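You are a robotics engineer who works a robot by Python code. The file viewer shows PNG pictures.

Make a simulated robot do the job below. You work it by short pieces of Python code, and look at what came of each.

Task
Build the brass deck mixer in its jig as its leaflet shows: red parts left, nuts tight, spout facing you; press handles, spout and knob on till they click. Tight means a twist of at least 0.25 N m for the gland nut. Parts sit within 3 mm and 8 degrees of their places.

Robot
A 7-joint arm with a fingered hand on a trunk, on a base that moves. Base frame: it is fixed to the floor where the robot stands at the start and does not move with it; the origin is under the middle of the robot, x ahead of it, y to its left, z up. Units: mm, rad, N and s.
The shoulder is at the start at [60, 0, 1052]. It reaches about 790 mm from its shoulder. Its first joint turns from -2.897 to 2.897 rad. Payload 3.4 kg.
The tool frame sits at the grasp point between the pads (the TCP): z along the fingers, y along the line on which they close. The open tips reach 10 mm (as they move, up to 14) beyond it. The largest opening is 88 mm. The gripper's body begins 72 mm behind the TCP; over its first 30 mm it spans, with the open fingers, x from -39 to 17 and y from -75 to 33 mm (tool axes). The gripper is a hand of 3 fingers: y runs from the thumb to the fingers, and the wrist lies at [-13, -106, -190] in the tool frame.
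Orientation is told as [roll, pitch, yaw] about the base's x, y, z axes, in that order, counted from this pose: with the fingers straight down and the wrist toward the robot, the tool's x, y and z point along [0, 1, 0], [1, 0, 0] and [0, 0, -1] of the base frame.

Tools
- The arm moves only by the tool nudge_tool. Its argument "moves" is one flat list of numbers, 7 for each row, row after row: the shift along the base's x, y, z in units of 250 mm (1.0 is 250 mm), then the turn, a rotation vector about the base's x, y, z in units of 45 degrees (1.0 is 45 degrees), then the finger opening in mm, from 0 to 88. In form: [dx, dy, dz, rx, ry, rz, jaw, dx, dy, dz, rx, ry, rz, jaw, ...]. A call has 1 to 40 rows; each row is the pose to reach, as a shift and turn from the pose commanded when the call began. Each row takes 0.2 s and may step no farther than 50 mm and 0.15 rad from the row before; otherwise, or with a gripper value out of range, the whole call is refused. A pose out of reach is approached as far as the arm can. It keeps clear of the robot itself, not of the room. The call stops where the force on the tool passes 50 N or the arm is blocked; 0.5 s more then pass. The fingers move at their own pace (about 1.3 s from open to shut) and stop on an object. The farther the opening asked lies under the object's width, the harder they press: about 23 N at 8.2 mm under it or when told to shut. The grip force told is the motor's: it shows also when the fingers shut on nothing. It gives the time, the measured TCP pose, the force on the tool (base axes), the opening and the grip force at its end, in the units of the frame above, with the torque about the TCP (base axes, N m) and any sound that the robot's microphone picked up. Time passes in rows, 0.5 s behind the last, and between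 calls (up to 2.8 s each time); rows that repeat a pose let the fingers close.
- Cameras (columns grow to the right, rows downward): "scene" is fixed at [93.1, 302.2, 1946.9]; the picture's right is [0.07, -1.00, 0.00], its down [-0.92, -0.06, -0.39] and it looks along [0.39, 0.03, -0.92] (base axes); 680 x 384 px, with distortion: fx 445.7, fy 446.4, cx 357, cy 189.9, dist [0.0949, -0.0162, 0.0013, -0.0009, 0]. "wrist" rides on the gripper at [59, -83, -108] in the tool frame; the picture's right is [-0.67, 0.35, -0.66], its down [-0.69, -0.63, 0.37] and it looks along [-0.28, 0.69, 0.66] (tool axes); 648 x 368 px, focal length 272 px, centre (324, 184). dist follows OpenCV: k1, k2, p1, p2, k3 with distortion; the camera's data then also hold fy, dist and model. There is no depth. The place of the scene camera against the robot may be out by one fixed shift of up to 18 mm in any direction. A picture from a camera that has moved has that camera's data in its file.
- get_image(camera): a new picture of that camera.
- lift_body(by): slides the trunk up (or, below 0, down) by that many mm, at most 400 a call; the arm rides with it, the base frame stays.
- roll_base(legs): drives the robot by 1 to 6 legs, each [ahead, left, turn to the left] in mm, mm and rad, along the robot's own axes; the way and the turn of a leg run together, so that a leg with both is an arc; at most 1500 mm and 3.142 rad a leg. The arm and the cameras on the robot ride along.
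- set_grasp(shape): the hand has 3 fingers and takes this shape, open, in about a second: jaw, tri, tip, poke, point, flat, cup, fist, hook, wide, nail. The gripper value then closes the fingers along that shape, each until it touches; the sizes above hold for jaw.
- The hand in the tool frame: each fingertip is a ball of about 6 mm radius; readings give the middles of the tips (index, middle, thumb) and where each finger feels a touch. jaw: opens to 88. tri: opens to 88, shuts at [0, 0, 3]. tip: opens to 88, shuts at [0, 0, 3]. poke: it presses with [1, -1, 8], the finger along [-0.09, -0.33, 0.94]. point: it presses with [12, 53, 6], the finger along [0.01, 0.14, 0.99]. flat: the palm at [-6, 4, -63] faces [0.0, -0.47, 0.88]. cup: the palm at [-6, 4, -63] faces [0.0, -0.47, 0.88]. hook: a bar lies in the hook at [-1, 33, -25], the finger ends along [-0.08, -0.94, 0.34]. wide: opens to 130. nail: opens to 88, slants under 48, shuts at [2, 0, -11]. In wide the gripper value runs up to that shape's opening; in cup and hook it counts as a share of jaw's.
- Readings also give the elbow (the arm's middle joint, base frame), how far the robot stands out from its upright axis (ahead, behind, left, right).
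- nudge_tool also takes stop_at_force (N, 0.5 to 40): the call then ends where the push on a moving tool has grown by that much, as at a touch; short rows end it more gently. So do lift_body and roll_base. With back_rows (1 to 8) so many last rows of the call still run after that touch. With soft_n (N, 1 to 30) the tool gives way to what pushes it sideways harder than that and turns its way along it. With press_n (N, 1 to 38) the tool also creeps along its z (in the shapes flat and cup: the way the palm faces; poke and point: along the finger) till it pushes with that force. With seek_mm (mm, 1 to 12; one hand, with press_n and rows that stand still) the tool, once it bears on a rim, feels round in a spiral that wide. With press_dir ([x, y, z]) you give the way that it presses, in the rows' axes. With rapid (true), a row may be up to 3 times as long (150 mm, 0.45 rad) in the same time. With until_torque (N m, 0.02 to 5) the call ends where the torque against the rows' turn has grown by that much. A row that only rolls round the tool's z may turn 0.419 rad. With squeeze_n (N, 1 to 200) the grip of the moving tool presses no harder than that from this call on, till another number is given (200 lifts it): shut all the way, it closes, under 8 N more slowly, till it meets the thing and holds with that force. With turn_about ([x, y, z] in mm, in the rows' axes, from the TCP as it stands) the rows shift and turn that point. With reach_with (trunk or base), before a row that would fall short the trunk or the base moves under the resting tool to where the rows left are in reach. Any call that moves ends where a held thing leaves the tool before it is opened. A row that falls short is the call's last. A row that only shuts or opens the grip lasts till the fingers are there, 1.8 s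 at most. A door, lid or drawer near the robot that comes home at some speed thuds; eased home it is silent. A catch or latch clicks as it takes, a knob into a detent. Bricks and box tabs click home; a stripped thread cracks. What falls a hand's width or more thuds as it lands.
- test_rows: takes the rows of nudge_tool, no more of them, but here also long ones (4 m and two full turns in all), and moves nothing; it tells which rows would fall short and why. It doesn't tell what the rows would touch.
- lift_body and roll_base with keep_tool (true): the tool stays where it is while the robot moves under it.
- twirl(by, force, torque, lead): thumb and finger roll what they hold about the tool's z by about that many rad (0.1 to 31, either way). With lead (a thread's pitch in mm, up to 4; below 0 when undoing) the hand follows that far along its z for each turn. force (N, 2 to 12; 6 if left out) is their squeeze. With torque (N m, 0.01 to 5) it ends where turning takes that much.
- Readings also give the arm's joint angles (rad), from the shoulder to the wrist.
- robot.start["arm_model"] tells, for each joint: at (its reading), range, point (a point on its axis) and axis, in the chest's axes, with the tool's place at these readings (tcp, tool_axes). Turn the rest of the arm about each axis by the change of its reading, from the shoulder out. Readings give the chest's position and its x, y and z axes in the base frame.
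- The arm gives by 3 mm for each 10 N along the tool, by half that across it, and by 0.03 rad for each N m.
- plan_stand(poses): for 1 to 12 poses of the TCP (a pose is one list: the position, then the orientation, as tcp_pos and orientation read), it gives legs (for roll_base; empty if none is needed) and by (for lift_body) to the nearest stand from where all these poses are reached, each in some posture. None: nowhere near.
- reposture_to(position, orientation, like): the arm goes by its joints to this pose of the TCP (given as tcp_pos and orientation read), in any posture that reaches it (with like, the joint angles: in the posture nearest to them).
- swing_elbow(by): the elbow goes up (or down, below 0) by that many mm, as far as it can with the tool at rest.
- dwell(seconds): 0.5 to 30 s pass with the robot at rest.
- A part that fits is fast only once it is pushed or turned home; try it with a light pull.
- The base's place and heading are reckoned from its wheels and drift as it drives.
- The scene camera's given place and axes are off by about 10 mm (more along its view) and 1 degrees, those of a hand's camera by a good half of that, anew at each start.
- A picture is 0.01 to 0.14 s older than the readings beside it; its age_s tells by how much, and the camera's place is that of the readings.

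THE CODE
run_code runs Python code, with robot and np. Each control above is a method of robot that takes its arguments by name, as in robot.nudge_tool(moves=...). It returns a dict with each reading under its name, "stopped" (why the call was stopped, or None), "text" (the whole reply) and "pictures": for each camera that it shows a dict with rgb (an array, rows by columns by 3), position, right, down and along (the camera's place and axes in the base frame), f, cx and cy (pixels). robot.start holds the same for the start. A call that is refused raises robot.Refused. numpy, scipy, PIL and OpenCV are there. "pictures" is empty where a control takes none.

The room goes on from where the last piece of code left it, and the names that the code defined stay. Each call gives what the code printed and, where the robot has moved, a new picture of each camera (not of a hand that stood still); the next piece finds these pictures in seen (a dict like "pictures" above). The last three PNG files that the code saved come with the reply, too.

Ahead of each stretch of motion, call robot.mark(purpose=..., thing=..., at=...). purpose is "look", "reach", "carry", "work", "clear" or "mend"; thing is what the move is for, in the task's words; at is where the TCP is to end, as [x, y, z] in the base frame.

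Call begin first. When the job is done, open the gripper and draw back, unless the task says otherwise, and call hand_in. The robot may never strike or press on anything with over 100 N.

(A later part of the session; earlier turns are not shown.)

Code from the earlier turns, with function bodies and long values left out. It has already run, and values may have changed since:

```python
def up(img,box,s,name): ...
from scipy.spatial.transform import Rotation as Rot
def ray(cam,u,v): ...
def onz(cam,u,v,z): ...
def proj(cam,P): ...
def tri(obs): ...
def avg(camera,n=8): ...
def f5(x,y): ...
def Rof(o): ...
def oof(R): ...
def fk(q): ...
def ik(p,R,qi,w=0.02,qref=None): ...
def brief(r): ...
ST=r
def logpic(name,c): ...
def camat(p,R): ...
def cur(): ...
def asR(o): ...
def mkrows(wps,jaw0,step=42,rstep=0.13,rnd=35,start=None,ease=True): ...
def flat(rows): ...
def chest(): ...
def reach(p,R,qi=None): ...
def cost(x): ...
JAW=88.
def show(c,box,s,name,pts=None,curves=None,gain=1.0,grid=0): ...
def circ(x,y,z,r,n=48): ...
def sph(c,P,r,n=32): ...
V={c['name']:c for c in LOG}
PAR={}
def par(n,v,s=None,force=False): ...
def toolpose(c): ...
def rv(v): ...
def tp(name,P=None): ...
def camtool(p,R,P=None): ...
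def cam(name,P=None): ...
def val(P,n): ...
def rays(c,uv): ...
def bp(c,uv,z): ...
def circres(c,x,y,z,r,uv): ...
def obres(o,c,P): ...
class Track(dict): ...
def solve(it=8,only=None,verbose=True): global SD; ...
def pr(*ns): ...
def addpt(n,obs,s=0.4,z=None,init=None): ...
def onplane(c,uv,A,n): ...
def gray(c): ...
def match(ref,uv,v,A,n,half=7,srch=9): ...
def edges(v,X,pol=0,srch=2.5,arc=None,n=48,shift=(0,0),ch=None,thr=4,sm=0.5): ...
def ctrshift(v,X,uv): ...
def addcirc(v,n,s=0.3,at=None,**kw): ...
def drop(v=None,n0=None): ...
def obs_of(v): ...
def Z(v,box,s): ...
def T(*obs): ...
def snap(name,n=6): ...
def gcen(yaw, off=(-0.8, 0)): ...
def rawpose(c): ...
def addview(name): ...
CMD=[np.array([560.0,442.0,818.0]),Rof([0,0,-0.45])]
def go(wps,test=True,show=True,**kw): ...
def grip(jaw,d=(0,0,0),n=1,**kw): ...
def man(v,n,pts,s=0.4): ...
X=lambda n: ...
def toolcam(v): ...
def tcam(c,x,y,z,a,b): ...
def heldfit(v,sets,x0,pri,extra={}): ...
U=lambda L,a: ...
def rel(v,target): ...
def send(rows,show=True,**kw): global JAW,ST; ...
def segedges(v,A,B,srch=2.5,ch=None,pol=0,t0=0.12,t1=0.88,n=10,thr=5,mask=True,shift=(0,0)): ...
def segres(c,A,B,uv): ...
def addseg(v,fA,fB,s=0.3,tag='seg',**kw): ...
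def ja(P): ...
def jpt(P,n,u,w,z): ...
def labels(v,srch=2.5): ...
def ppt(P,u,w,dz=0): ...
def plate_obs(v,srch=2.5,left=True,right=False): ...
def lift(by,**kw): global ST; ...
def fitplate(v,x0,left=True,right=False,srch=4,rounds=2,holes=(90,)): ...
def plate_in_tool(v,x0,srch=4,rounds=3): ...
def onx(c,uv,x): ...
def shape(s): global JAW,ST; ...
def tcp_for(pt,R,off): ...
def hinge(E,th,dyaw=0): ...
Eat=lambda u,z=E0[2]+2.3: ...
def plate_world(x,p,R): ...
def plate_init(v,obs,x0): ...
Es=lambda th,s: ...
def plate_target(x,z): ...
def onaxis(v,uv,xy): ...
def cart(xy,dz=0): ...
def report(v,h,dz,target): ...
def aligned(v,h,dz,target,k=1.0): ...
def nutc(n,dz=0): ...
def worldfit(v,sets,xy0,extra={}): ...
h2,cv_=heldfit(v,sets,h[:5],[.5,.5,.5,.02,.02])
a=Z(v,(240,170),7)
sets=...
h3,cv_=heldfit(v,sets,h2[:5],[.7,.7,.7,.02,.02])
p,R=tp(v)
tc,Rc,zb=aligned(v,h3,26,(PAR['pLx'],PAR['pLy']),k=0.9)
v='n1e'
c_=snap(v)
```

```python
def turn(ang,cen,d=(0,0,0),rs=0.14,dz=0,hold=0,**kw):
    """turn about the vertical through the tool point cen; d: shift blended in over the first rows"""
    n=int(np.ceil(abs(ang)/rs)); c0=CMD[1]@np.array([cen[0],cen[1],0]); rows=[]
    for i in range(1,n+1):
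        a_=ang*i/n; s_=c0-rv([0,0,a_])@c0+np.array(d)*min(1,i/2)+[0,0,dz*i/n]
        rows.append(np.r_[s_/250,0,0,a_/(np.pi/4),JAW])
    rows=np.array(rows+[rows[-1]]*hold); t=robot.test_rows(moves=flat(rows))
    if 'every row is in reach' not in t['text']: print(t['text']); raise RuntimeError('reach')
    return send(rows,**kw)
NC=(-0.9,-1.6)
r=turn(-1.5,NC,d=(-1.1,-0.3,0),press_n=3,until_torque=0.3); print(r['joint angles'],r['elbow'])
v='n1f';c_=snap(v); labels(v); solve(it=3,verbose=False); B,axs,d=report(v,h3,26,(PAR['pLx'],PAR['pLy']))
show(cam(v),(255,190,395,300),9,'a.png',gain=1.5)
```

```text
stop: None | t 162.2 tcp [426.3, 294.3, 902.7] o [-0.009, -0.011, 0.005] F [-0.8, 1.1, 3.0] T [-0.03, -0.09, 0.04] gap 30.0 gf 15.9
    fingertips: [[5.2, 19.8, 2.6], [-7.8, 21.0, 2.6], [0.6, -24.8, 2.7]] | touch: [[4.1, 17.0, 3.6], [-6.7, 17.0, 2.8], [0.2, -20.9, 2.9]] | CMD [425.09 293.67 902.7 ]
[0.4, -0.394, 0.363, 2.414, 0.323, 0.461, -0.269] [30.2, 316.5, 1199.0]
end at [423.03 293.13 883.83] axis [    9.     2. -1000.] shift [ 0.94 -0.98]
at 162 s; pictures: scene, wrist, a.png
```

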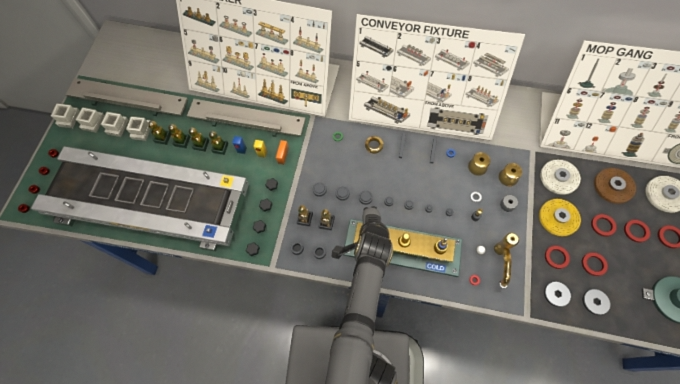

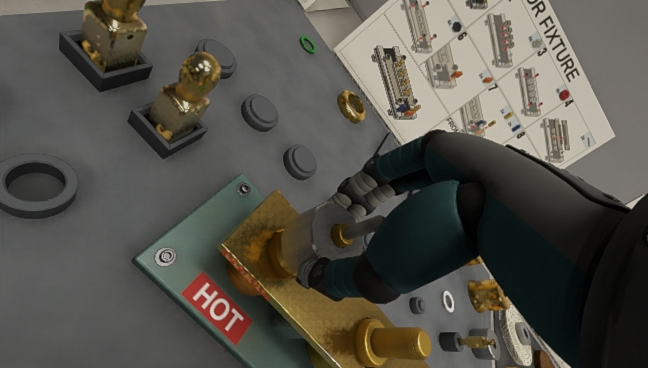

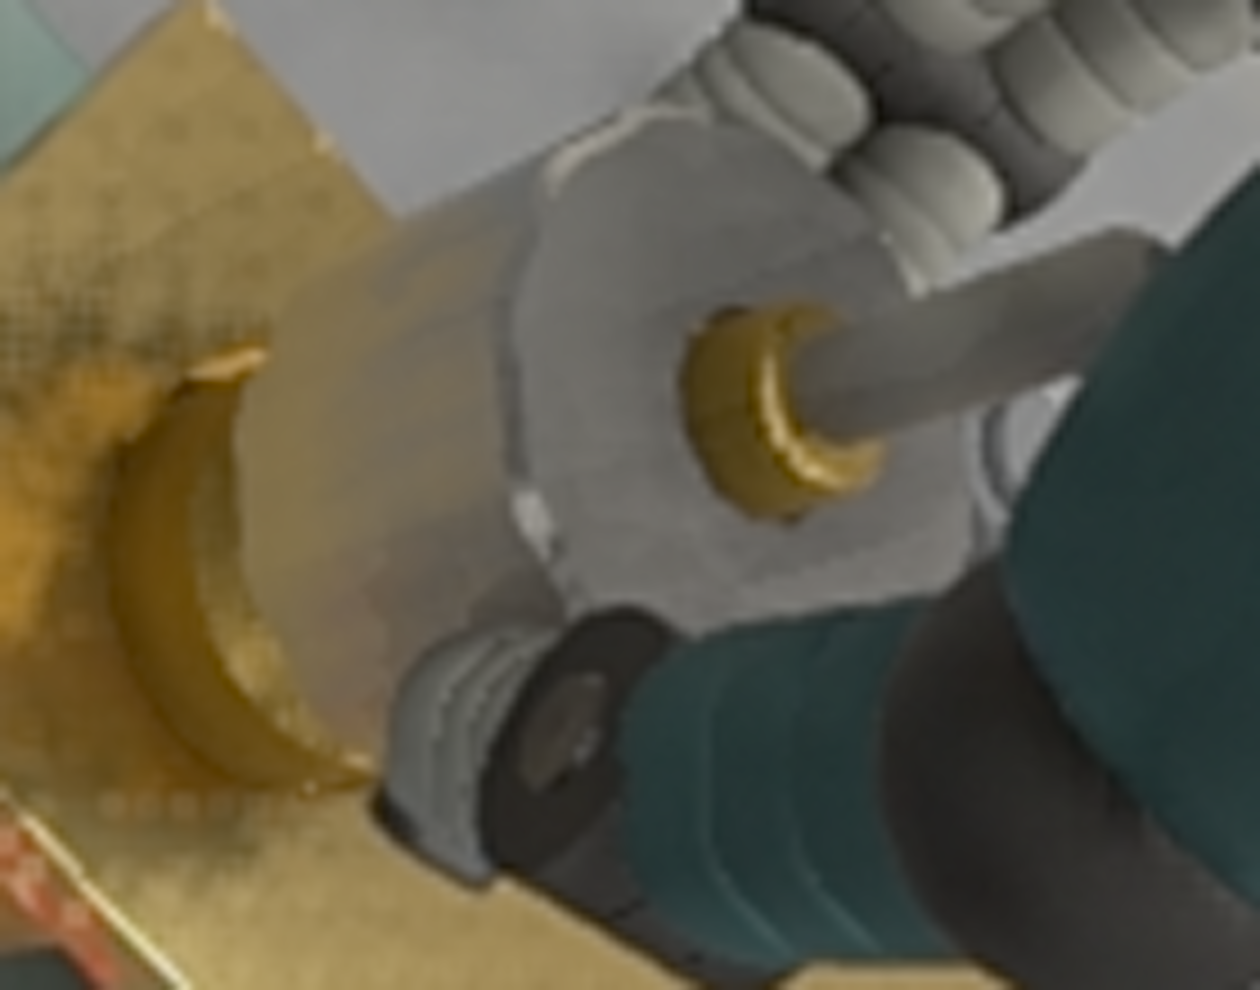

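```python
r=turn(-1.75,NC,d=(0,0.2,0),press_n=3,until_torque=0.3); print(r['joint angles'],r['elbow'])
v='n1g';c_=snap(v); labels(v); solve(it=3,verbose=False); B,axs,d=report(v,h3,26,(PAR['pLx'],PAR['pLy']))
show(cam(v),(255,190,395,300),9,'a.png',gain=1.5)
```

```text
stop: stopped in row 4: the arm was blocked (arm near the robot's body); the commanded pose is now the measured one | t 163.6 tcp [425.3, 292.3, 902.4] o [-0.011, -0.009, -0.327] F [-0.6, 0.4, 0.4] T [-0.03, -0.08, -0.04] gap 29.7 gf 16.2
    fingertips: [[4.0, 21.7, 3.4], [-8.5, 19.9, 2.9], [2.0, -25.3, 3.8]] | touch: [[3.1, 16.7, 3.0], [-6.9, 16.0, 3.3], [0.8, -21.0, 3.7]] | stops so far: 1 | CMD [425.3 293.3 902.4]
[0.709, -0.489, 0.737, 2.393, 0.154, 0.508, 0.283] [28.1, 359.6, 1190.9]
end at [423.47 292.79 883.61] axis [    8.    -2. -1000.] shift [ 0.43 -0.65]
at 164 s; pictures: scene, wrist, a.png
```

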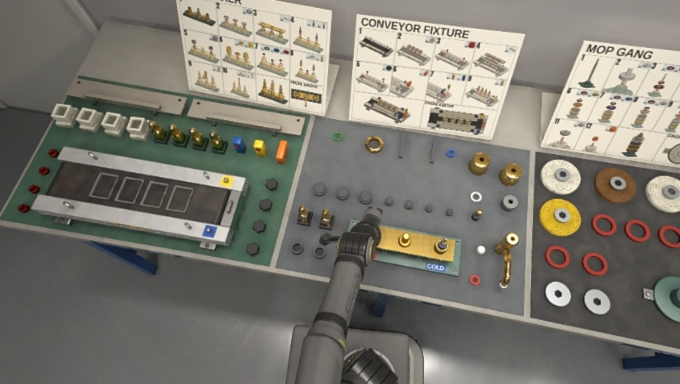

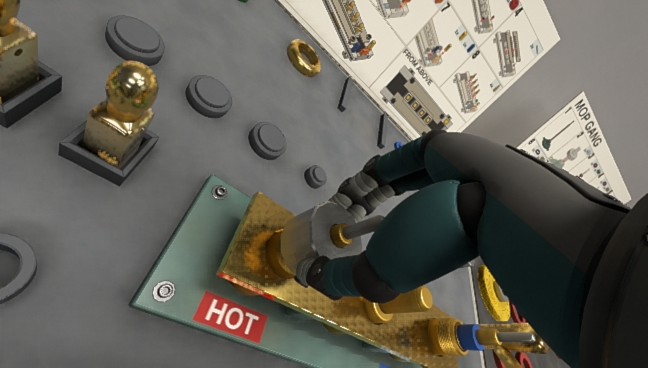

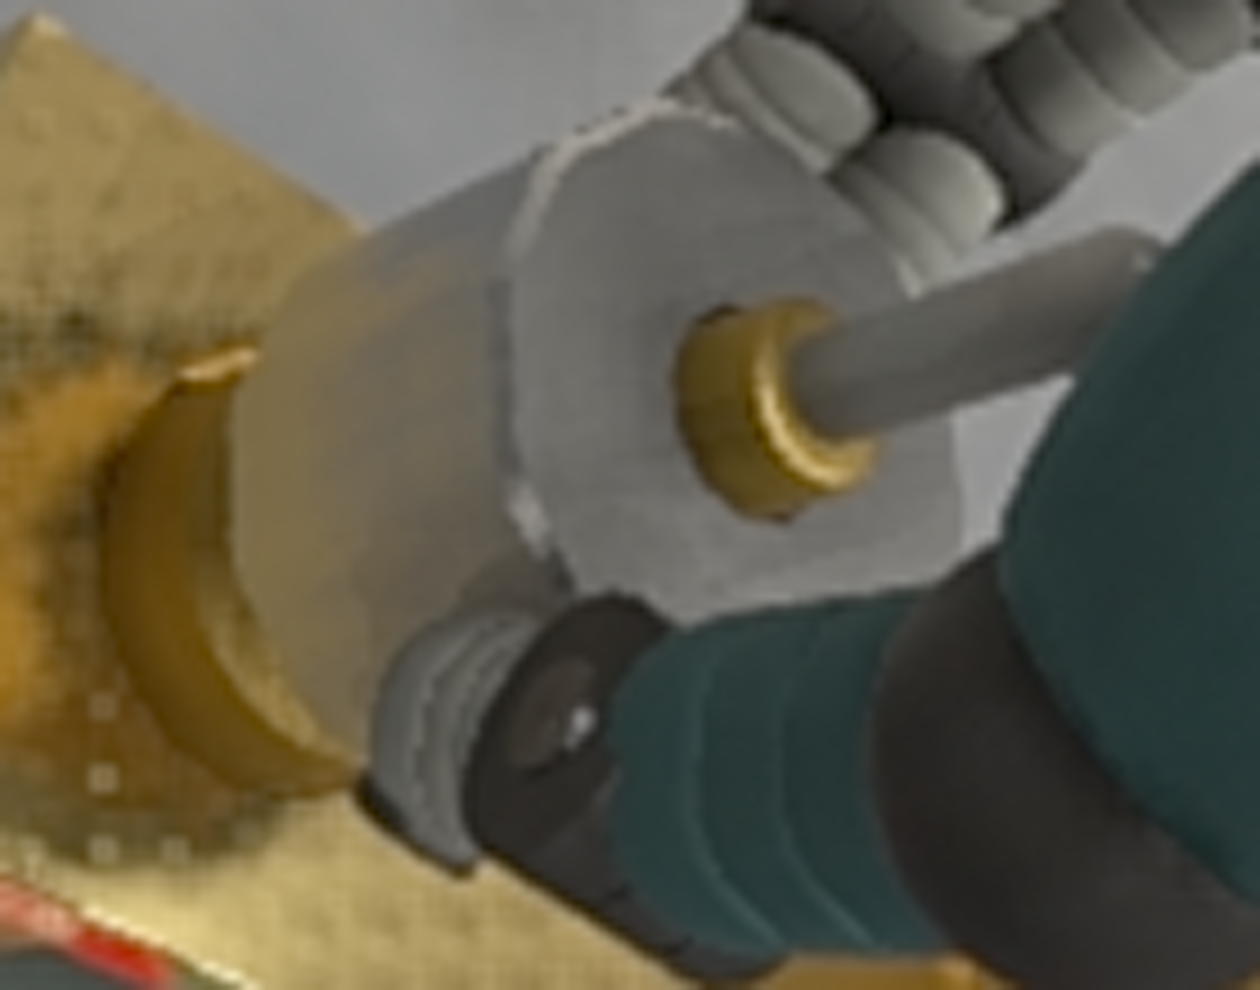

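```python
CMD[0]=np.array(tp(v)[0]); CMD[1]=tp(v)[1]
r=go([(CMD[0]+[0,0,2.5],CMD[1],0)],step=1.3,hold=2,stop_at_force=5)
v='n1h';c_=snap(v); labels(v); solve(it=3,verbose=False); B,axs,d=report(v,h3,26,(PAR['pLx'],PAR['pLy']))
show(cam(v),(255,190,395,300),9,'a.png',gain=1.5)
```

```text
stop: stopped in row 5: the force on the tool changed by as much as was asked; the commanded pose now lies on the row's line, as far along as the tool got | t 165.1 tcp [425.2, 292.5, 902.6] o [-0.011, -0.01, -0.325] F [0.6, 1.5, -1.8] T [-0.01, -0.05, -0.06] gap 29.6 gf 15.9
    mean force: [-1.26, 0.35, -5.23] | fingertips: [[5.2, 20.4, 3.0], [-7.7, 21.5, 4.3], [0.7, -25.1, 3.4]] | touch: [[4.3, 17.4, 2.0], [-7.9, 16.9, 3.9], [-0.4, -21.0, 3.2]] | stops so far: 1 | CMD [425.59 292.17 902.6 ]
end at [423.38 292.92 883.67] axis [    9.    -2. -1000.] shift [ 0.46 -0.78]
at 165 s; pictures: scene, wrist, a.png
```

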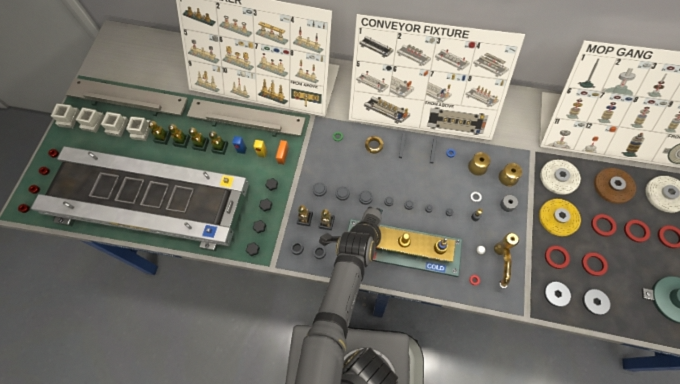

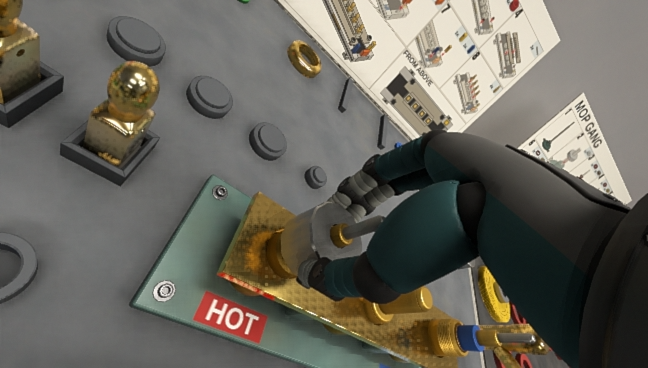

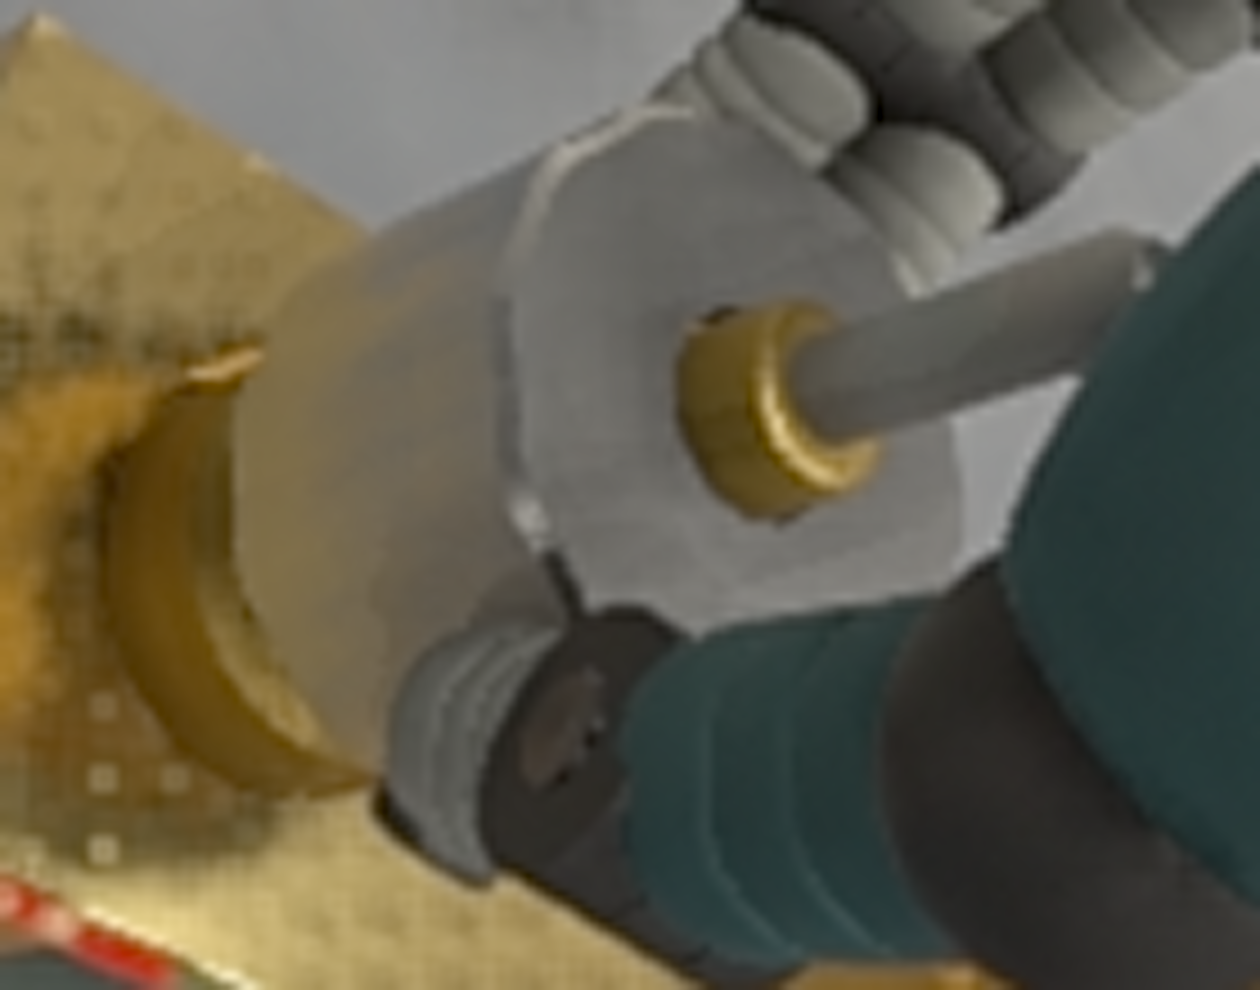

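```python
import inspect
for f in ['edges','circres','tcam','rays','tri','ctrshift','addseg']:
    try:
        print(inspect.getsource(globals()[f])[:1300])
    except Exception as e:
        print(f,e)
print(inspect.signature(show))
print(list(V.keys()))
c=snap('c0'); show(c,(0,0,648,368),2,'a.png')
```

```text
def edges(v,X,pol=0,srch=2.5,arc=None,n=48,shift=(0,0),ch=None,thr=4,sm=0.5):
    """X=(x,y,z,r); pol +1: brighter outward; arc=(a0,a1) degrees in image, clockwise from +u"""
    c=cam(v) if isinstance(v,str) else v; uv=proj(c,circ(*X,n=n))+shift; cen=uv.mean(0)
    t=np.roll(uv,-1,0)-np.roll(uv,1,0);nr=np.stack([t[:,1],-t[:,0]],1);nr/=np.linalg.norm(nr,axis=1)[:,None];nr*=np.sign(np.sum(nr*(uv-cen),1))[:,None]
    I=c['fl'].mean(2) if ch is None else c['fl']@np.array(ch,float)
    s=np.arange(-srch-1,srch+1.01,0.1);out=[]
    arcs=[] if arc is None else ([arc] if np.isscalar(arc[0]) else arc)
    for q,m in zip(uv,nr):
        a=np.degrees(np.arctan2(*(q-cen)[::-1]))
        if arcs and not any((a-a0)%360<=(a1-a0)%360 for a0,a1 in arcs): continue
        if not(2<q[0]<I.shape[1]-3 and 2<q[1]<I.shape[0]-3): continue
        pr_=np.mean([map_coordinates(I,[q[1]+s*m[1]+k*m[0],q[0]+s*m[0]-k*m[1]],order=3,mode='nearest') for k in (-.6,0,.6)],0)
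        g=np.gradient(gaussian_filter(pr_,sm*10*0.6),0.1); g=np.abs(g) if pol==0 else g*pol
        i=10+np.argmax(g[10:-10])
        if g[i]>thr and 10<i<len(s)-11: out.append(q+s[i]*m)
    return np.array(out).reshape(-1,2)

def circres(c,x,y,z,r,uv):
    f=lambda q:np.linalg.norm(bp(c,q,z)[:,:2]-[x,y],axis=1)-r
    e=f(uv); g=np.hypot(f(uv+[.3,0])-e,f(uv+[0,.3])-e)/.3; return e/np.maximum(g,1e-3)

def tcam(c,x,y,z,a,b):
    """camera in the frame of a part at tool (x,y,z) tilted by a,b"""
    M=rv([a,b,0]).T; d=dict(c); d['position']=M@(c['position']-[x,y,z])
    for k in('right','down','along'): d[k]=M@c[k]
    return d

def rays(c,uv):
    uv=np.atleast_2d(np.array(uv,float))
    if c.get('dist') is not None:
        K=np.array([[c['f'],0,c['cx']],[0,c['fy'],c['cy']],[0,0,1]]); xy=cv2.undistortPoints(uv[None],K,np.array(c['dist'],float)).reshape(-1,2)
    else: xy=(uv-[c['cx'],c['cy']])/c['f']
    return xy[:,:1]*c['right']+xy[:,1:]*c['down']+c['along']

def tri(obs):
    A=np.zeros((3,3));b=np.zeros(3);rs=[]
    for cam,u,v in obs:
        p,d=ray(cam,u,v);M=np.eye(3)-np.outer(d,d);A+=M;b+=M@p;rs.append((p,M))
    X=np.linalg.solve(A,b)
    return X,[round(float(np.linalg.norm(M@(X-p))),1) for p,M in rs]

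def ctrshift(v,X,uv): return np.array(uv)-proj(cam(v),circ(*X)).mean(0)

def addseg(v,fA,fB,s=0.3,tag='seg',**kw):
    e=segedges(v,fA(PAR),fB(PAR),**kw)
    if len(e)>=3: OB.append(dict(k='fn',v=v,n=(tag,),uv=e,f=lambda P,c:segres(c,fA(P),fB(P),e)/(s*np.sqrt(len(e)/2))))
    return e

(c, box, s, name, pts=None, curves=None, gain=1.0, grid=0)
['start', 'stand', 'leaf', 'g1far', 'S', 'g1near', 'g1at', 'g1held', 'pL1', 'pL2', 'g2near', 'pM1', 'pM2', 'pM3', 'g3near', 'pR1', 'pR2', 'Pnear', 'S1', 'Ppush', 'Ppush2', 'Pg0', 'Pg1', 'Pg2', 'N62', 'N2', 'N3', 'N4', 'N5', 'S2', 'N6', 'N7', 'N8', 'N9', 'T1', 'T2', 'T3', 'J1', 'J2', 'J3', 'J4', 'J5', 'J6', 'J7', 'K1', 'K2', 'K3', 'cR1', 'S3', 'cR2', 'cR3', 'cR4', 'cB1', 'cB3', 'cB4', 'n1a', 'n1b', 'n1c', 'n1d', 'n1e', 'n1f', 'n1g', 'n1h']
at 165 s; pictures: a.png
```

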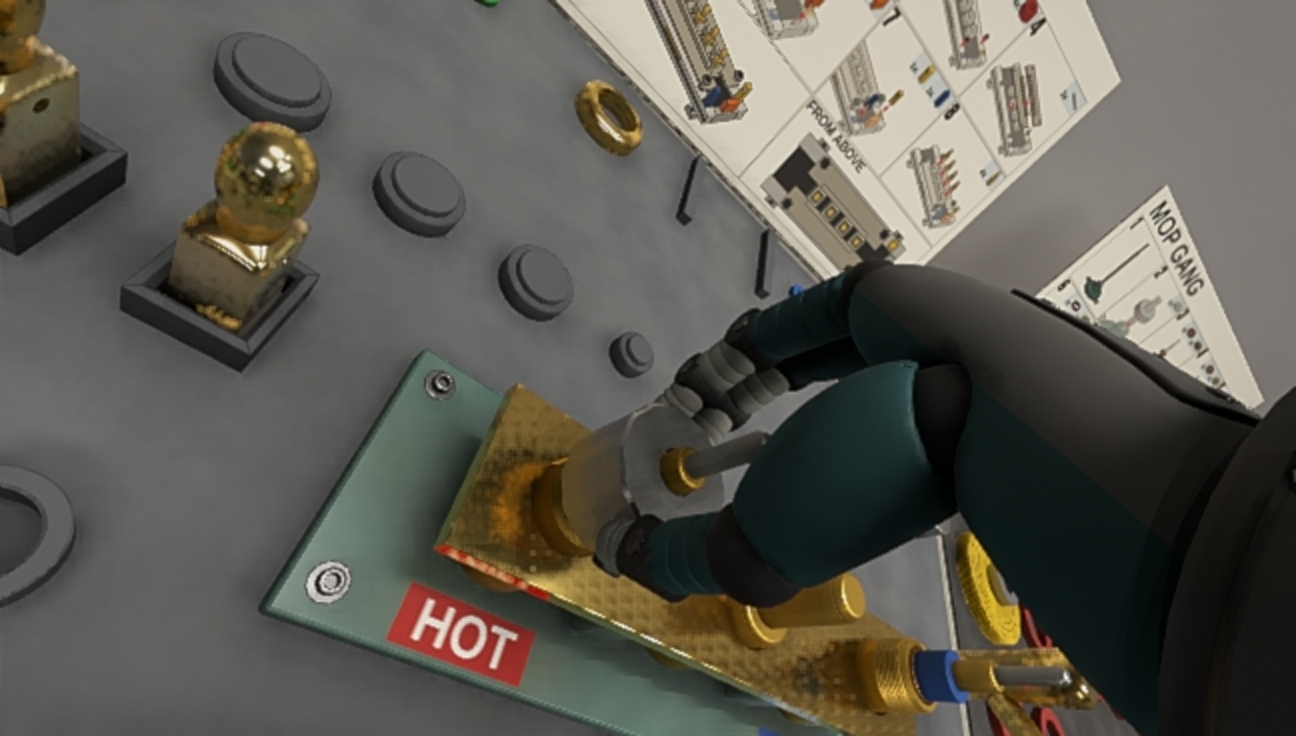

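```python
print(NC)
PL=np.array([PAR['pLx'],PAR['pLy']]); print(PL)
def onaxis(c,yaw,z,cen=NC):
    o=asR(yaw)@np.array([cen[0],cen[1],0]); return np.r_[np.array(c)-o[:2],z]
print(onaxis(PL,-0.325,902.6))
for ye in (2.1,2.4,2.7,3.0):
    ys=np.linspace(-0.325,ye,8)[1:]
    go([(onaxis(PL,y,902.6),y,54) for y in ys],test='only',rstep=0.145)
```

```text
(-0.9, -1.6)
[423.84 292.14]
[425.65 292.48 902.6 ]
TEST: 18 every row is in reach
fingertips at the last pose, as now bent (base frame): [[409.0, 308.0, 899.0], [419.0, 316.0, 898.0], [435.0, 272.0, 900.0]]
TEST: 20 every row is in reach
fingertips at the last pose, as now bent (base frame): [[405.0, 303.0, 899.0], [413.0, 313.0, 898.0], [441.0, 276.0, 900.0]]
TEST: 22 every row is in reach
fingertips at the last pose, as now bent (base frame): [[403.0, 297.0, 899.0], [407.0, 309.0, 898.0], [445.0, 281.0, 900.0]]
TEST: 24 every row is in reach
fingertips at the last pose, as now bent (base frame): [[402.0, 290.0, 899.0], [403.0, 303.0, 898.0], [448.0, 288.0, 900.0]]
at 165 s; pictures: scene, wrist
```

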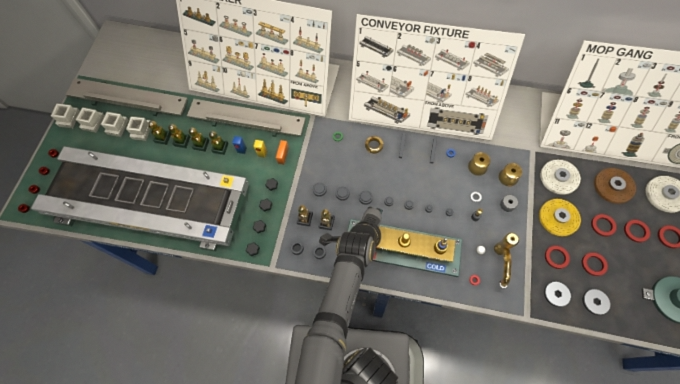

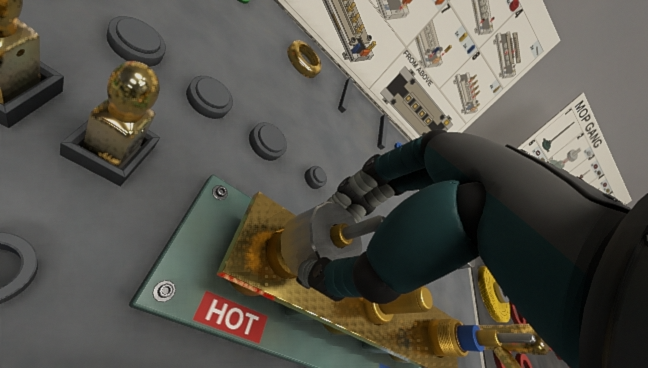

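```python
def rollrows(ang,rs,jaw,dz=0,ease=True):
    n=int(np.ceil(abs(ang)/rs)); 
    if ease and n>2:
        w=np.ones(n+1); w[0]=w[-1]=0.5; s=np.cumsum(w)/w.sum()
    else: s=np.arange(1,n+1)/n
    return np.array([np.r_[0,0,dz*k/250,0,0,ang*k/(np.pi/4),jaw] for k in s])
def yawof(R): return float(np.arctan2(R[1,1],R[0,1]))
def back(c,z,ye,op=54):
    y0=yawof(CMD[1]); d=np.r_[c,z]-CMD[0]; dR=Rot.from_matrix(asR(y0)@CMD[1].T).as_rotvec()
    rows=[np.r_[0,0,0,0,0,0,op],np.r_[d/250,dR/(np.pi/4),op]]
    ang=(ye-y0)%(2*np.pi)
    for q in rollrows(ang,0.39,op):
        rows.append(np.r_[d/250,Rot.from_matrix(rv([0,0,q[5]*np.pi/4])@rv(dR)).as_rotvec()/(np.pi/4),op])
    return send(rows)
robot.mark(purpose='work',thing='left gland nut',at=[PL[0],PL[1],902.6])
r=back(PL,902.6,2.6); print(r['joint angles'],r['elbow'],r["joints allow a turn about the tool's z of"])
c=snap('n1i'); show(c,(150,100,480,330),4,'a.png',curves=[proj(c,circ(*PL,909.7,19.3)),proj(c,circ(*PL,883.7,19.3)),proj(c,circ(*PL,912.5,5.6,n=24))])
```

```text
stop: None | t 168.9 tcp [423.5, 291.6, 902.7] o [-0.002, 0.003, 2.603] F [-0.9, -1.0, -0.1] T [-0.01, -0.02, -0.02] gap 56.0 gf 0.1
    fingertips: [[4.9, 33.0, 4.4], [-8.7, 33.0, 3.0], [-1.0, -34.5, 2.7]] | stops so far: 1 | CMD [423.84 292.14 902.6 ]
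[-0.056, 0.401, -0.154, 1.55, 0.325, 1.787, -2.733] [220.1, 282.4, 1173.6] [2.967, -0.524]
at 169 s; pictures: scene, wrist, a.png
```

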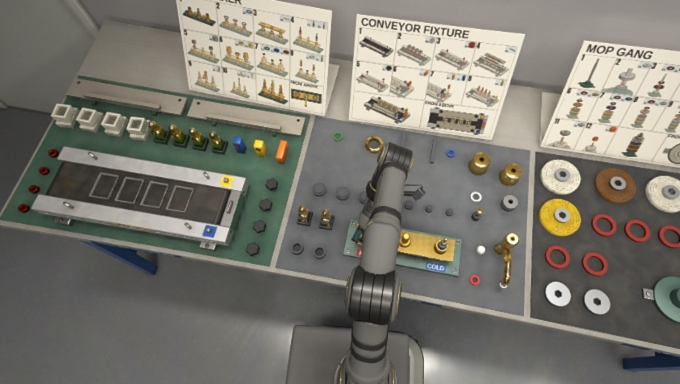

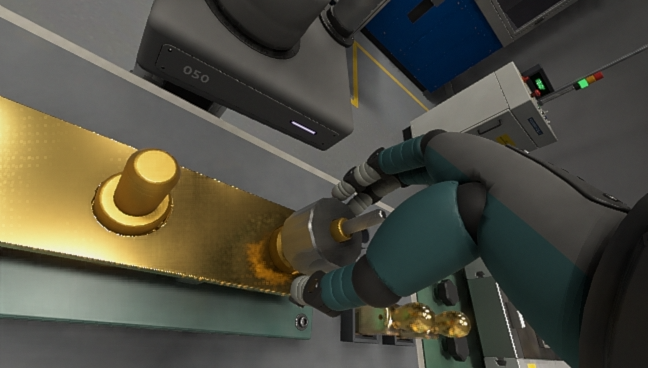

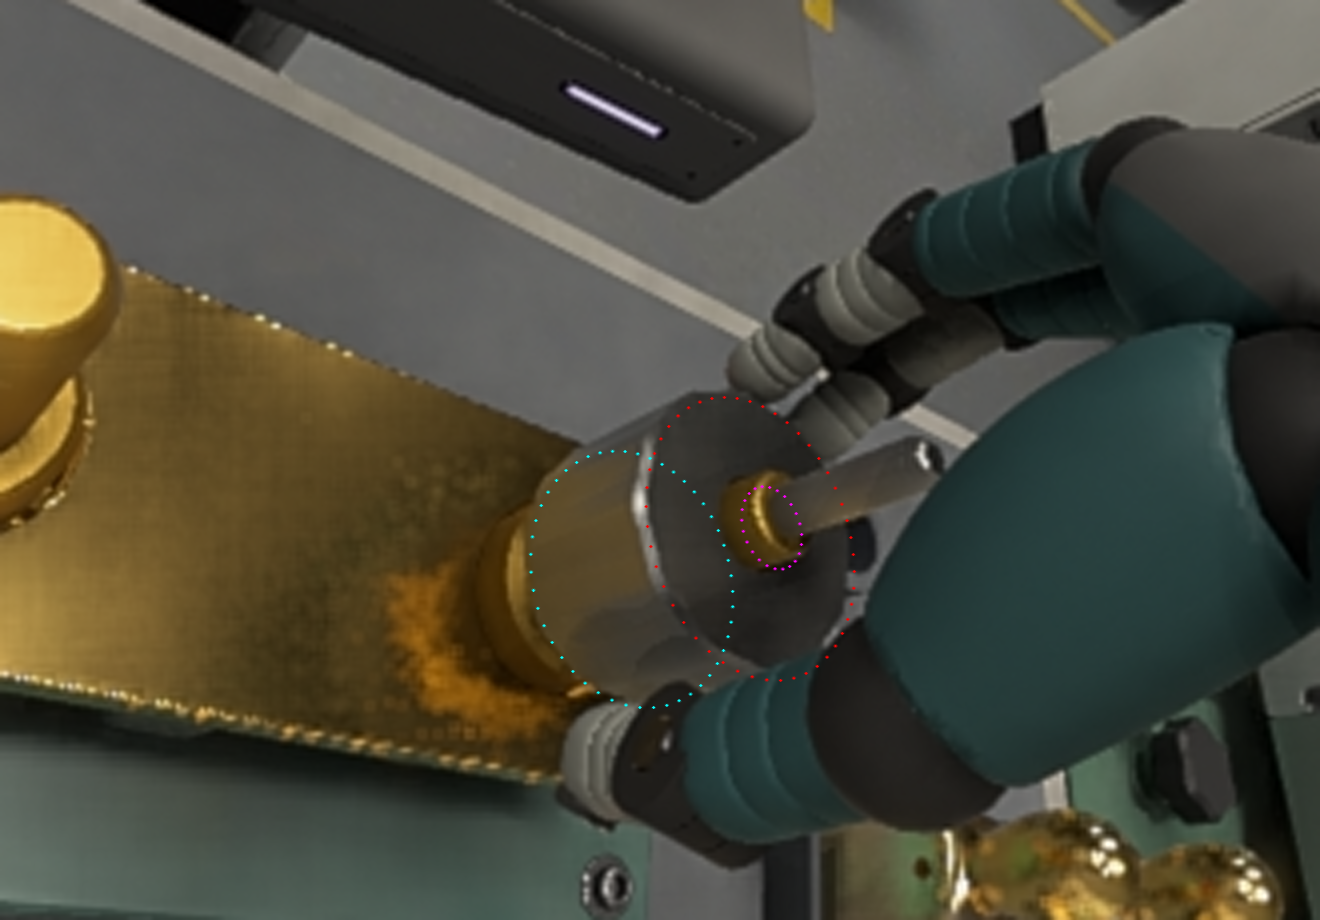

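```python
r=grip(0,squeeze_n=16); assert not r['stopped']
r=send(rollrows(-2.6,0.28,0,dz=-0.9),until_torque=0.3)
print(r['joint angles'],r["joints allow a turn about the tool's z of"])
r=robot.get_image(camera='wrist')
c=snap('n1j'); show(c,(150,100,480,330),4,'a.png',curves=[proj(c,circ(*PL,908.7,19.3)),proj(c,circ(*PL,882.7,19.3)),proj(c,circ(*PL,912.5,5.6,n=24))])
```

```text
stop: None | t 170.9 tcp [425.2, 293.6, 902.7] o [0.0, 0.001, 2.601] F [-1.2, 1.7, -0.1] T [0.03, 0.04, 0.01] gap 32.0 gf 16.0
    mean force: [-0.8, 0.99, -0.12] | fingertips: [[5.1, 22.6, 3.9], [-9.3, 21.1, 3.4], [0.7, -23.6, 2.1]] | touch: [[4.6, 18.2, 2.6], [-7.8, 18.0, 3.9], [0.9, -20.2, 1.6]] | stops so far: 1 | CMD [423.84 292.14 902.6 ]
stop: None | t 173.8 tcp [423.5, 291.4, 902.6] o [-0.002, 0.0, 0.002] F [1.8, -2.3, -0.2] T [-0.02, -0.02, 0.05] gap 31.6 gf 15.7
    fingertips: [[5.6, 21.6, 3.3], [-10.0, 20.9, 3.3], [0.7, -23.6, 2.1]] | touch: [[4.8, 19.5, 3.3], [-8.2, 17.0, 3.1], [-0.4, -19.8, 1.8]] | stops so far: 1 | CMD [423.84 292.14 901.7 ]
[0.312, -0.386, 0.276, 2.414, 0.262, 0.464, -0.222] [0.349, -2.967]
at 174 s; pictures: scene, wrist, a.png
```

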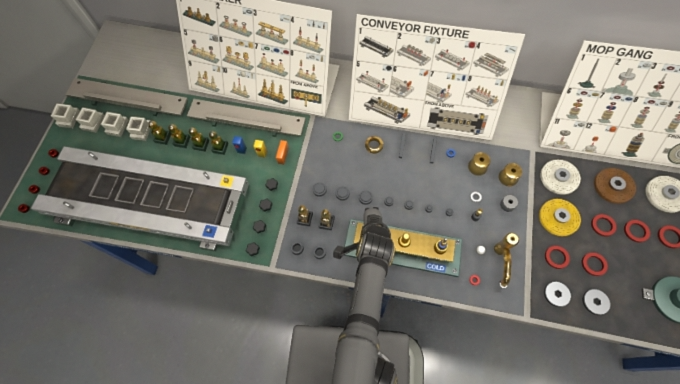

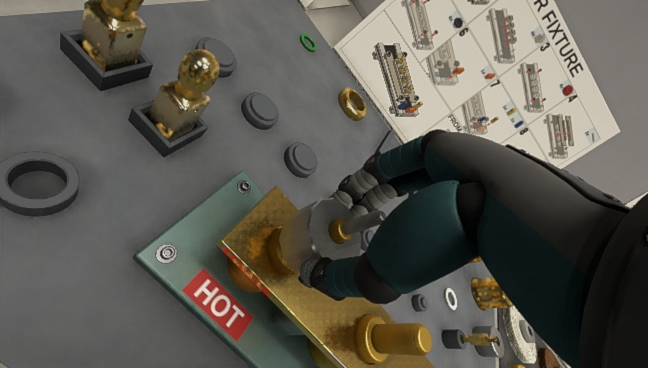

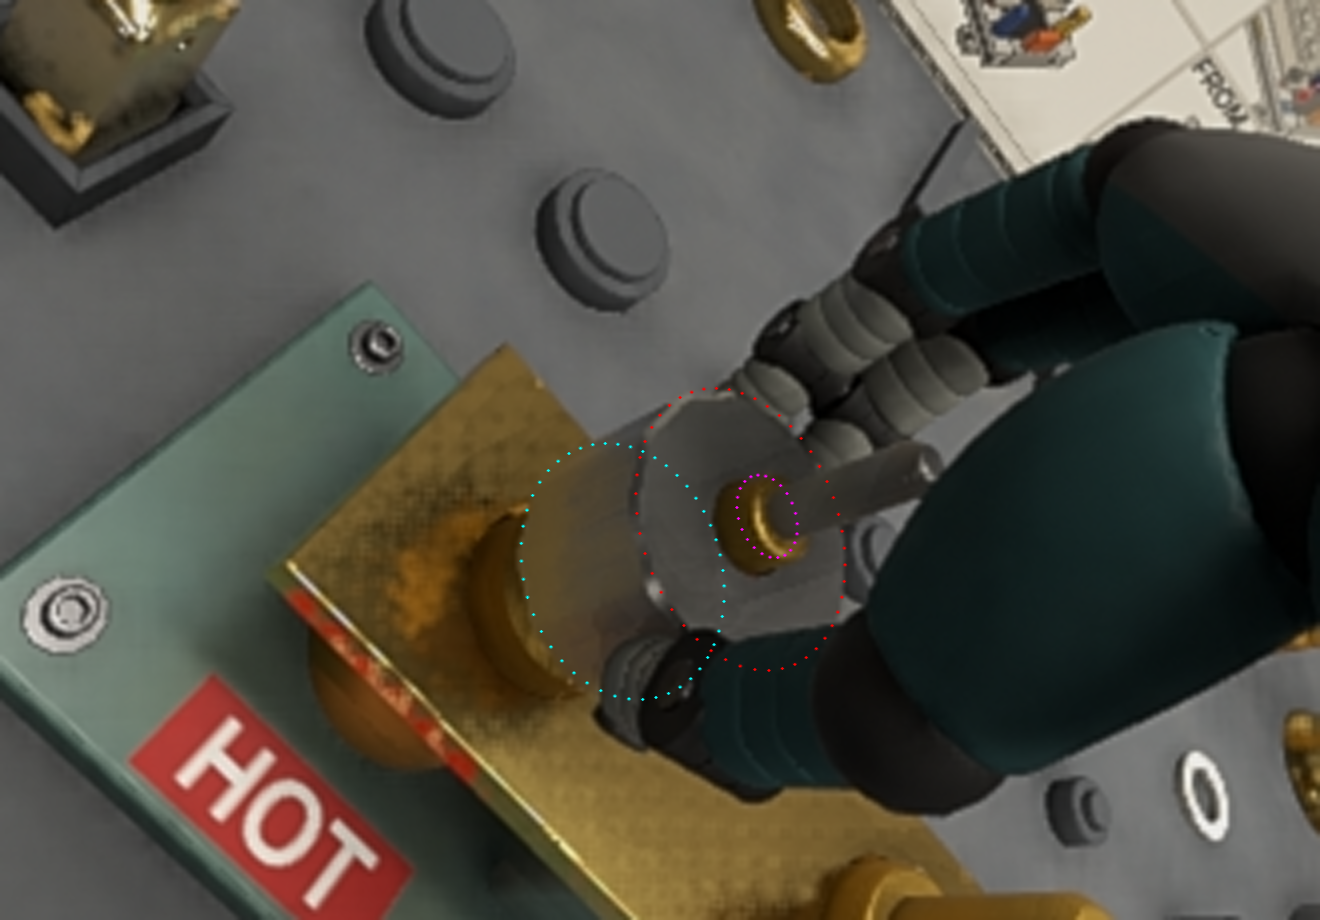

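```python
def stroke(c,z,y0,y1,pitch=2.2,tq=0.3,rs=0.28,sq=16):
    r=back(c,z,y0,op=52)
    if r['stopped']: return r
    rows=np.vstack([np.r_[0,0,0,0,0,0,0.],rollrows(y1-y0,rs,0,dz=(y1-y0)/(2*np.pi)*pitch)])
    return send(rows,until_torque=tq,squeeze_n=sq)
for k in range(3):
    r=stroke(PL,CMD[0][2],2.6,0.0)
    if r['stopped'] or abs(r['wrist_force'][2])>8: break
print(r['text'])
c=snap('n1k'); zt=CMD[0][2]+7.0; show(c,(150,100,480,330),4,'a.png',curves=[proj(c,circ(*PL,zt,19.3)),proj(c,circ(*PL,zt-26,19.3)),proj(c,circ(*PL,912.5,5.6,n=24))])
```

```text
stop: None | t 177.4 tcp [425.8, 292.8, 901.1] o [0.0, 0.005, 2.607] F [0.1, 0.2, 0.5] T [-0.03, -0.04, -0.01] gap 52.2 gf 0.1
    fingertips: [[5.0, 32.1, 2.6], [-9.6, 31.5, 2.7], [0.5, -32.9, 2.5]] | stops so far: 1 | CMD [423.84 292.14 901.7 ]
stop: None | t 181.1 tcp [423.6, 292.3, 901.5] o [0.005, 0.0, 0.002] F [-1.4, -1.0, 0.2] T [0.0, 0.0, 0.04] gap 31.6 gf 16.1
    fingertips: [[5.2, 23.1, 2.5], [-10.2, 22.8, 2.1], [-1.6, -23.6, 2.0]] | touch: [[3.7, 18.6, 3.0], [-8.3, 18.0, 2.9], [-0.1, -20.3, 2.1]] | stops so far: 1 | CMD [423.84 292.14 900.79]
stop: None | t 184.7 tcp [425.3, 291.9, 901.6] o [-0.001, 0.006, 2.602] F [0.1, 0.1, -0.3] T [0.04, 0.03, -0.01] gap 52.0 gf 0.0
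    fingertips: [[5.3, 32.1, 4.6], [-10.3, 31.4, 3.4], [0.1, -33.3, 2.1]] | stops so far: 1 | CMD [423.84 292.14 900.79]
stop: None | t 188.9 tcp [424.5, 292.5, 900.8] o [0.002, 0.002, 0.001] F [-0.4, -2.7, 1.3] T [-0.01, 0.02, 0.02] gap 31.3 gf 13.0
    fingertips: [[5.1, 23.1, 3.1], [-10.0, 20.9, 2.3], [0.0, -24.0, 2.4]] | touch: [[5.3, 18.4, 2.5], [-7.9, 18.7, 3.4], [0.4, -19.6, 1.7]] | stops so far: 1 | CMD [423.84 292.14 899.88]
stop: None | t 192.8 tcp [425.5, 293.3, 899.9] o [-0.001, 0.006, 2.605] F [0.2, 1.0, 0.8] T [0.04, 0.02, 0.03] gap 51.4 gf 0.1
    fingertips: [[5.1, 32.0, 3.1], [-10.1, 31.5, 3.6], [0.0, -33.0, 2.8]] | stops so far: 1 | CMD [423.84 292.14 899.88]
stop: None | t 197.0 tcp [423.5, 292.0, 899.7] o [-0.001, 0.003, 0.008] F [-0.6, -0.2, 0.1] T [0.0, -0.02, 0.04] gap 31.7 gf 16.0
    fingertips: [[4.9, 23.6, 3.1], [-8.9, 22.2, 3.1], [-0.4, -22.8, 2.6]] | touch: [[3.5, 20.0, 2.8], [-9.1, 17.9, 3.1], [-1.2, -20.8, 2.2]] | stops so far: 1 | CMD [423.84 292.14 898.97]
time_s: 197.0
tcp_pos: [423.5, 292.0, 899.7]
orientation: [-0.001, 0.003, 0.008]
wrist_force: [-0.6, -0.2, 0.1]
ft_torque: [0.0, -0.02, 0.04]
finger_gap: 31.7
finger_force: 16.0
shape: jaw
fingertips: [[4.9, 23.6, 3.1], [-8.9, 22.2, 3.1], [-0.4, -22.8, 2.6]]
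touch: [[3.5, 20.0, 2.8], [-9.1, 17.9, 3.1], [-1.2, -20.8, 2.2]]
joint angles: [0.22, -0.372, 0.199, 2.417, 0.185, 0.452, -0.157]
elbow: [29.7, 296.8, 1205.2]
joints allow a turn about the tool's z of: [3.491, -2.967]
trunk travel left (down, up): [-421.0, 169.0]
robot x, y, heading: [29.6, 276.4, 0.002]
stands out: [448.0, 249.0, 255.0, 256.0]
chest position: [27.9, 277.6, 947.8]
chest axes: [[1.0, -0.0001, 0.0008], [0.0001, 1.0, -0.0005], [-0.0008, 0.0005, 1.0]]
stops so far: 1
at 197 s; pictures: scene, wrist, a.png
```

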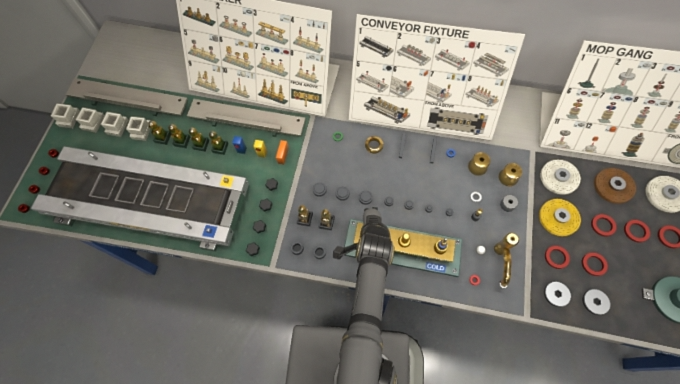

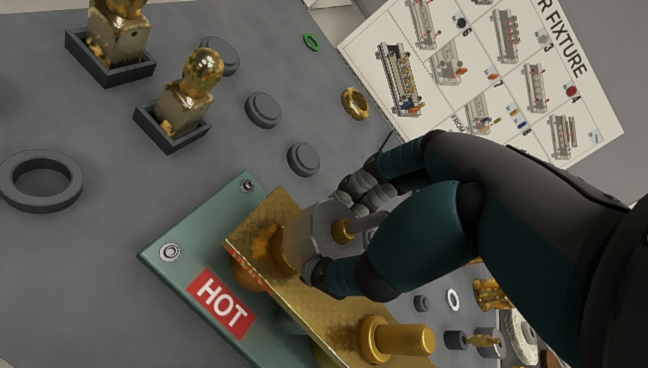

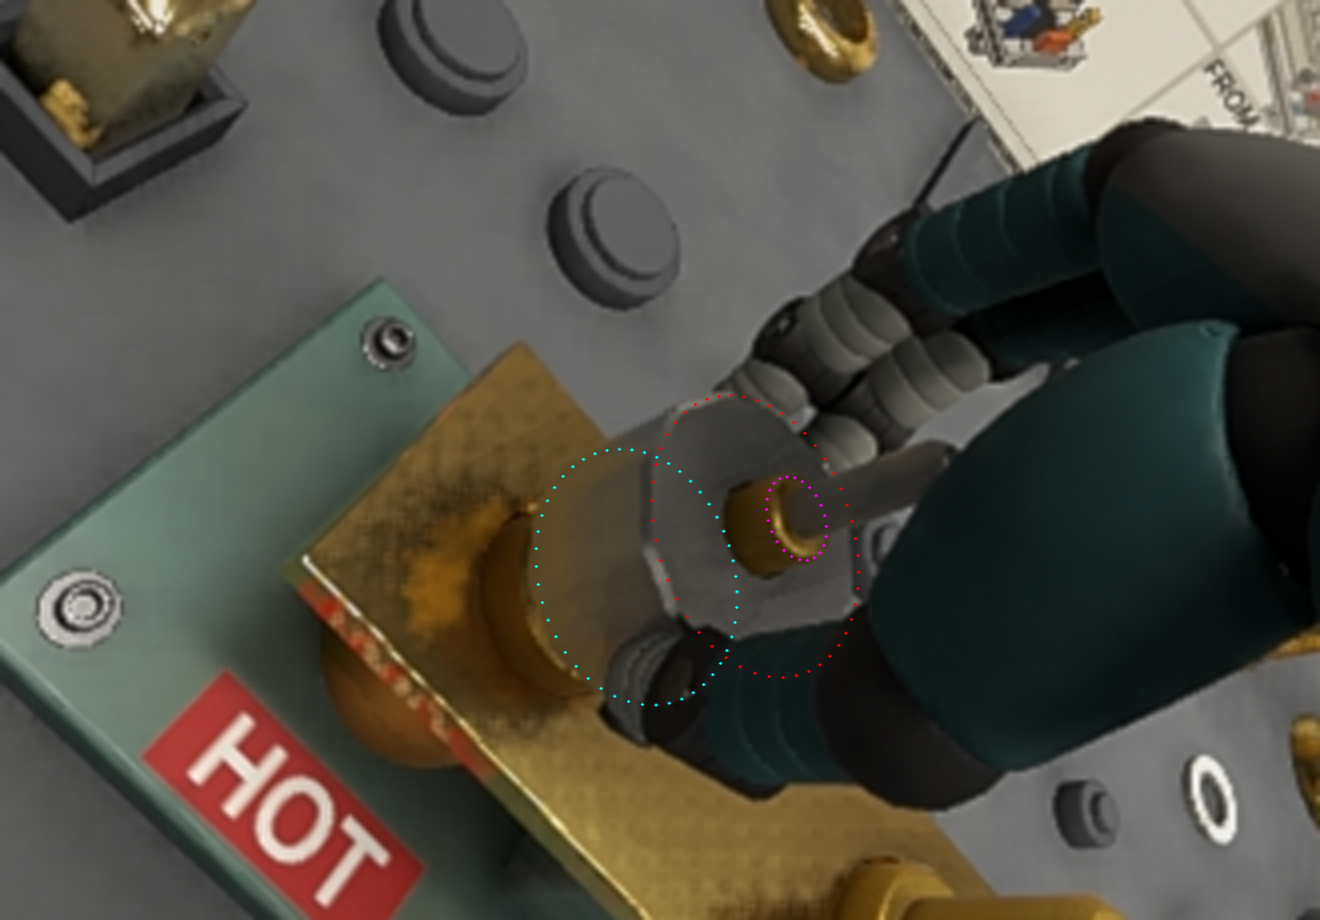

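```python
for k in range(3):
    r=stroke(PL,CMD[0][2],2.6,0.0,pitch=2.4)
    if r['stopped'] or abs(r['wrist_force'][2])>8: break
print(r['text'])
c=snap('n1l'); zt=CMD[0][2]+7.0; show(c,(150,100,480,330),4,'a.png',curves=[proj(c,circ(*PL,zt,19.3)),proj(c,circ(*PL,zt-26,19.3)),proj(c,circ(*PL,912.5,5.6,n=24))])
```

```text
stop: None | t 200.5 tcp [424.8, 292.9, 897.6] o [0.0, 0.004, 2.601] F [0.6, 0.5, 0.2] T [0.04, 0.0, 0.02] gap 52.1 gf 0.0
    fingertips: [[4.8, 31.1, 4.0], [-10.4, 32.3, 3.4], [-0.3, -32.9, 3.0]] | stops so far: 1 | CMD [423.84 292.14 898.97]
stop: None | t 204.6 tcp [424.7, 291.8, 898.0] o [0.003, -0.001, -0.004] F [-0.7, -4.3, -0.8] T [0.0, 0.0, 0.04] gap 30.2 gf 16.0
    fingertips: [[6.2, 22.2, 4.4], [-8.8, 21.0, 2.7], [-0.8, -24.8, 2.0]] | touch: [[5.2, 19.2, 3.6], [-8.3, 16.9, 2.8], [-1.3, -19.8, 2.7]] | stops so far: 1 | CMD [423.84 292.14 897.98]
stop: None | t 208.8 tcp [424.7, 293.7, 898.6] o [0.0, 0.004, 2.603] F [0.3, -0.5, 0.0] T [0.0, 0.02, 0.02] gap 52.5 gf 0.0
    fingertips: [[5.4, 31.7, 3.5], [-10.4, 31.9, 2.4], [-0.7, -32.7, 3.3]] | stops so far: 1 | CMD [423.84 292.14 897.98]
stop: None | t 212.6 tcp [423.9, 291.0, 898.1] o [-0.004, 0.001, 0.001] F [0.3, -2.5, 0.1] T [0.04, 0.04, 0.07] gap 30.7 gf 15.7
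    fingertips: [[5.0, 21.8, 3.6], [-10.4, 20.9, 3.5], [0.3, -24.6, 3.2]] | touch: [[3.7, 18.8, 2.9], [-10.3, 18.0, 3.9], [-0.2, -19.9, 3.3]] | stops so far: 1 | CMD [423.84 292.14 896.98]
stop: None | t 216.2 tcp [423.8, 291.4, 898.1] o [0.002, -0.003, 2.603] F [-0.4, 0.1, 0.7] T [0.03, -0.01, 0.0] gap 52.3 gf 0.0
    fingertips: [[5.1, 32.2, 3.1], [-8.7, 31.5, 3.3], [-0.6, -33.0, 2.6]] | stops so far: 1 | CMD [423.84 292.14 896.98]
stop: None | t 219.9 tcp [424.0, 291.2, 896.6] o [0.003, -0.002, -0.004] F [1.4, -2.8, 0.0] T [-0.03, 0.01, 0.05] gap 29.7 gf 15.9
    fingertips: [[5.8, 22.0, 2.4], [-8.5, 21.3, 3.9], [1.7, -24.0, 1.9]] | touch: [[4.8, 19.2, 3.5], [-7.8, 17.3, 4.1], [0.3, -21.3, 1.7]] | stops so far: 1 | CMD [423.84 292.14 895.99]
time_s: 219.9
tcp_pos: [424.0, 291.2, 896.6]
orientation: [0.003, -0.002, -0.004]
wrist_force: [1.4, -2.8, 0.0]
ft_torque: [-0.03, 0.01, 0.05]
finger_gap: 29.7
finger_force: 15.9
shape: jaw
fingertips: [[5.8, 22.0, 2.4], [-8.5, 21.3, 3.9], [1.7, -24.0, 1.9]]
touch: [[4.8, 19.2, 3.5], [-7.8, 17.3, 4.1], [0.3, -21.3, 1.7]]
joint angles: [0.143, -0.363, 0.131, 2.426, 0.117, 0.431, -0.087]
elbow: [29.5, 287.9, 1205.1]
joints allow a turn about the tool's z of: [3.491, -2.967]
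trunk travel left (down, up): [-421.0, 169.0]
robot x, y, heading: [29.6, 276.4, 0.002]
stands out: [447.0, 249.0, 255.0, 256.0]
chest position: [28.2, 277.4, 947.8]
chest axes: [[1.0, -0.0001, 0.0005], [0.0001, 1.0, -0.0003], [-0.0005, 0.0003, 1.0]]
stops so far: 1
at 220 s; pictures: scene, wrist, a.png
```

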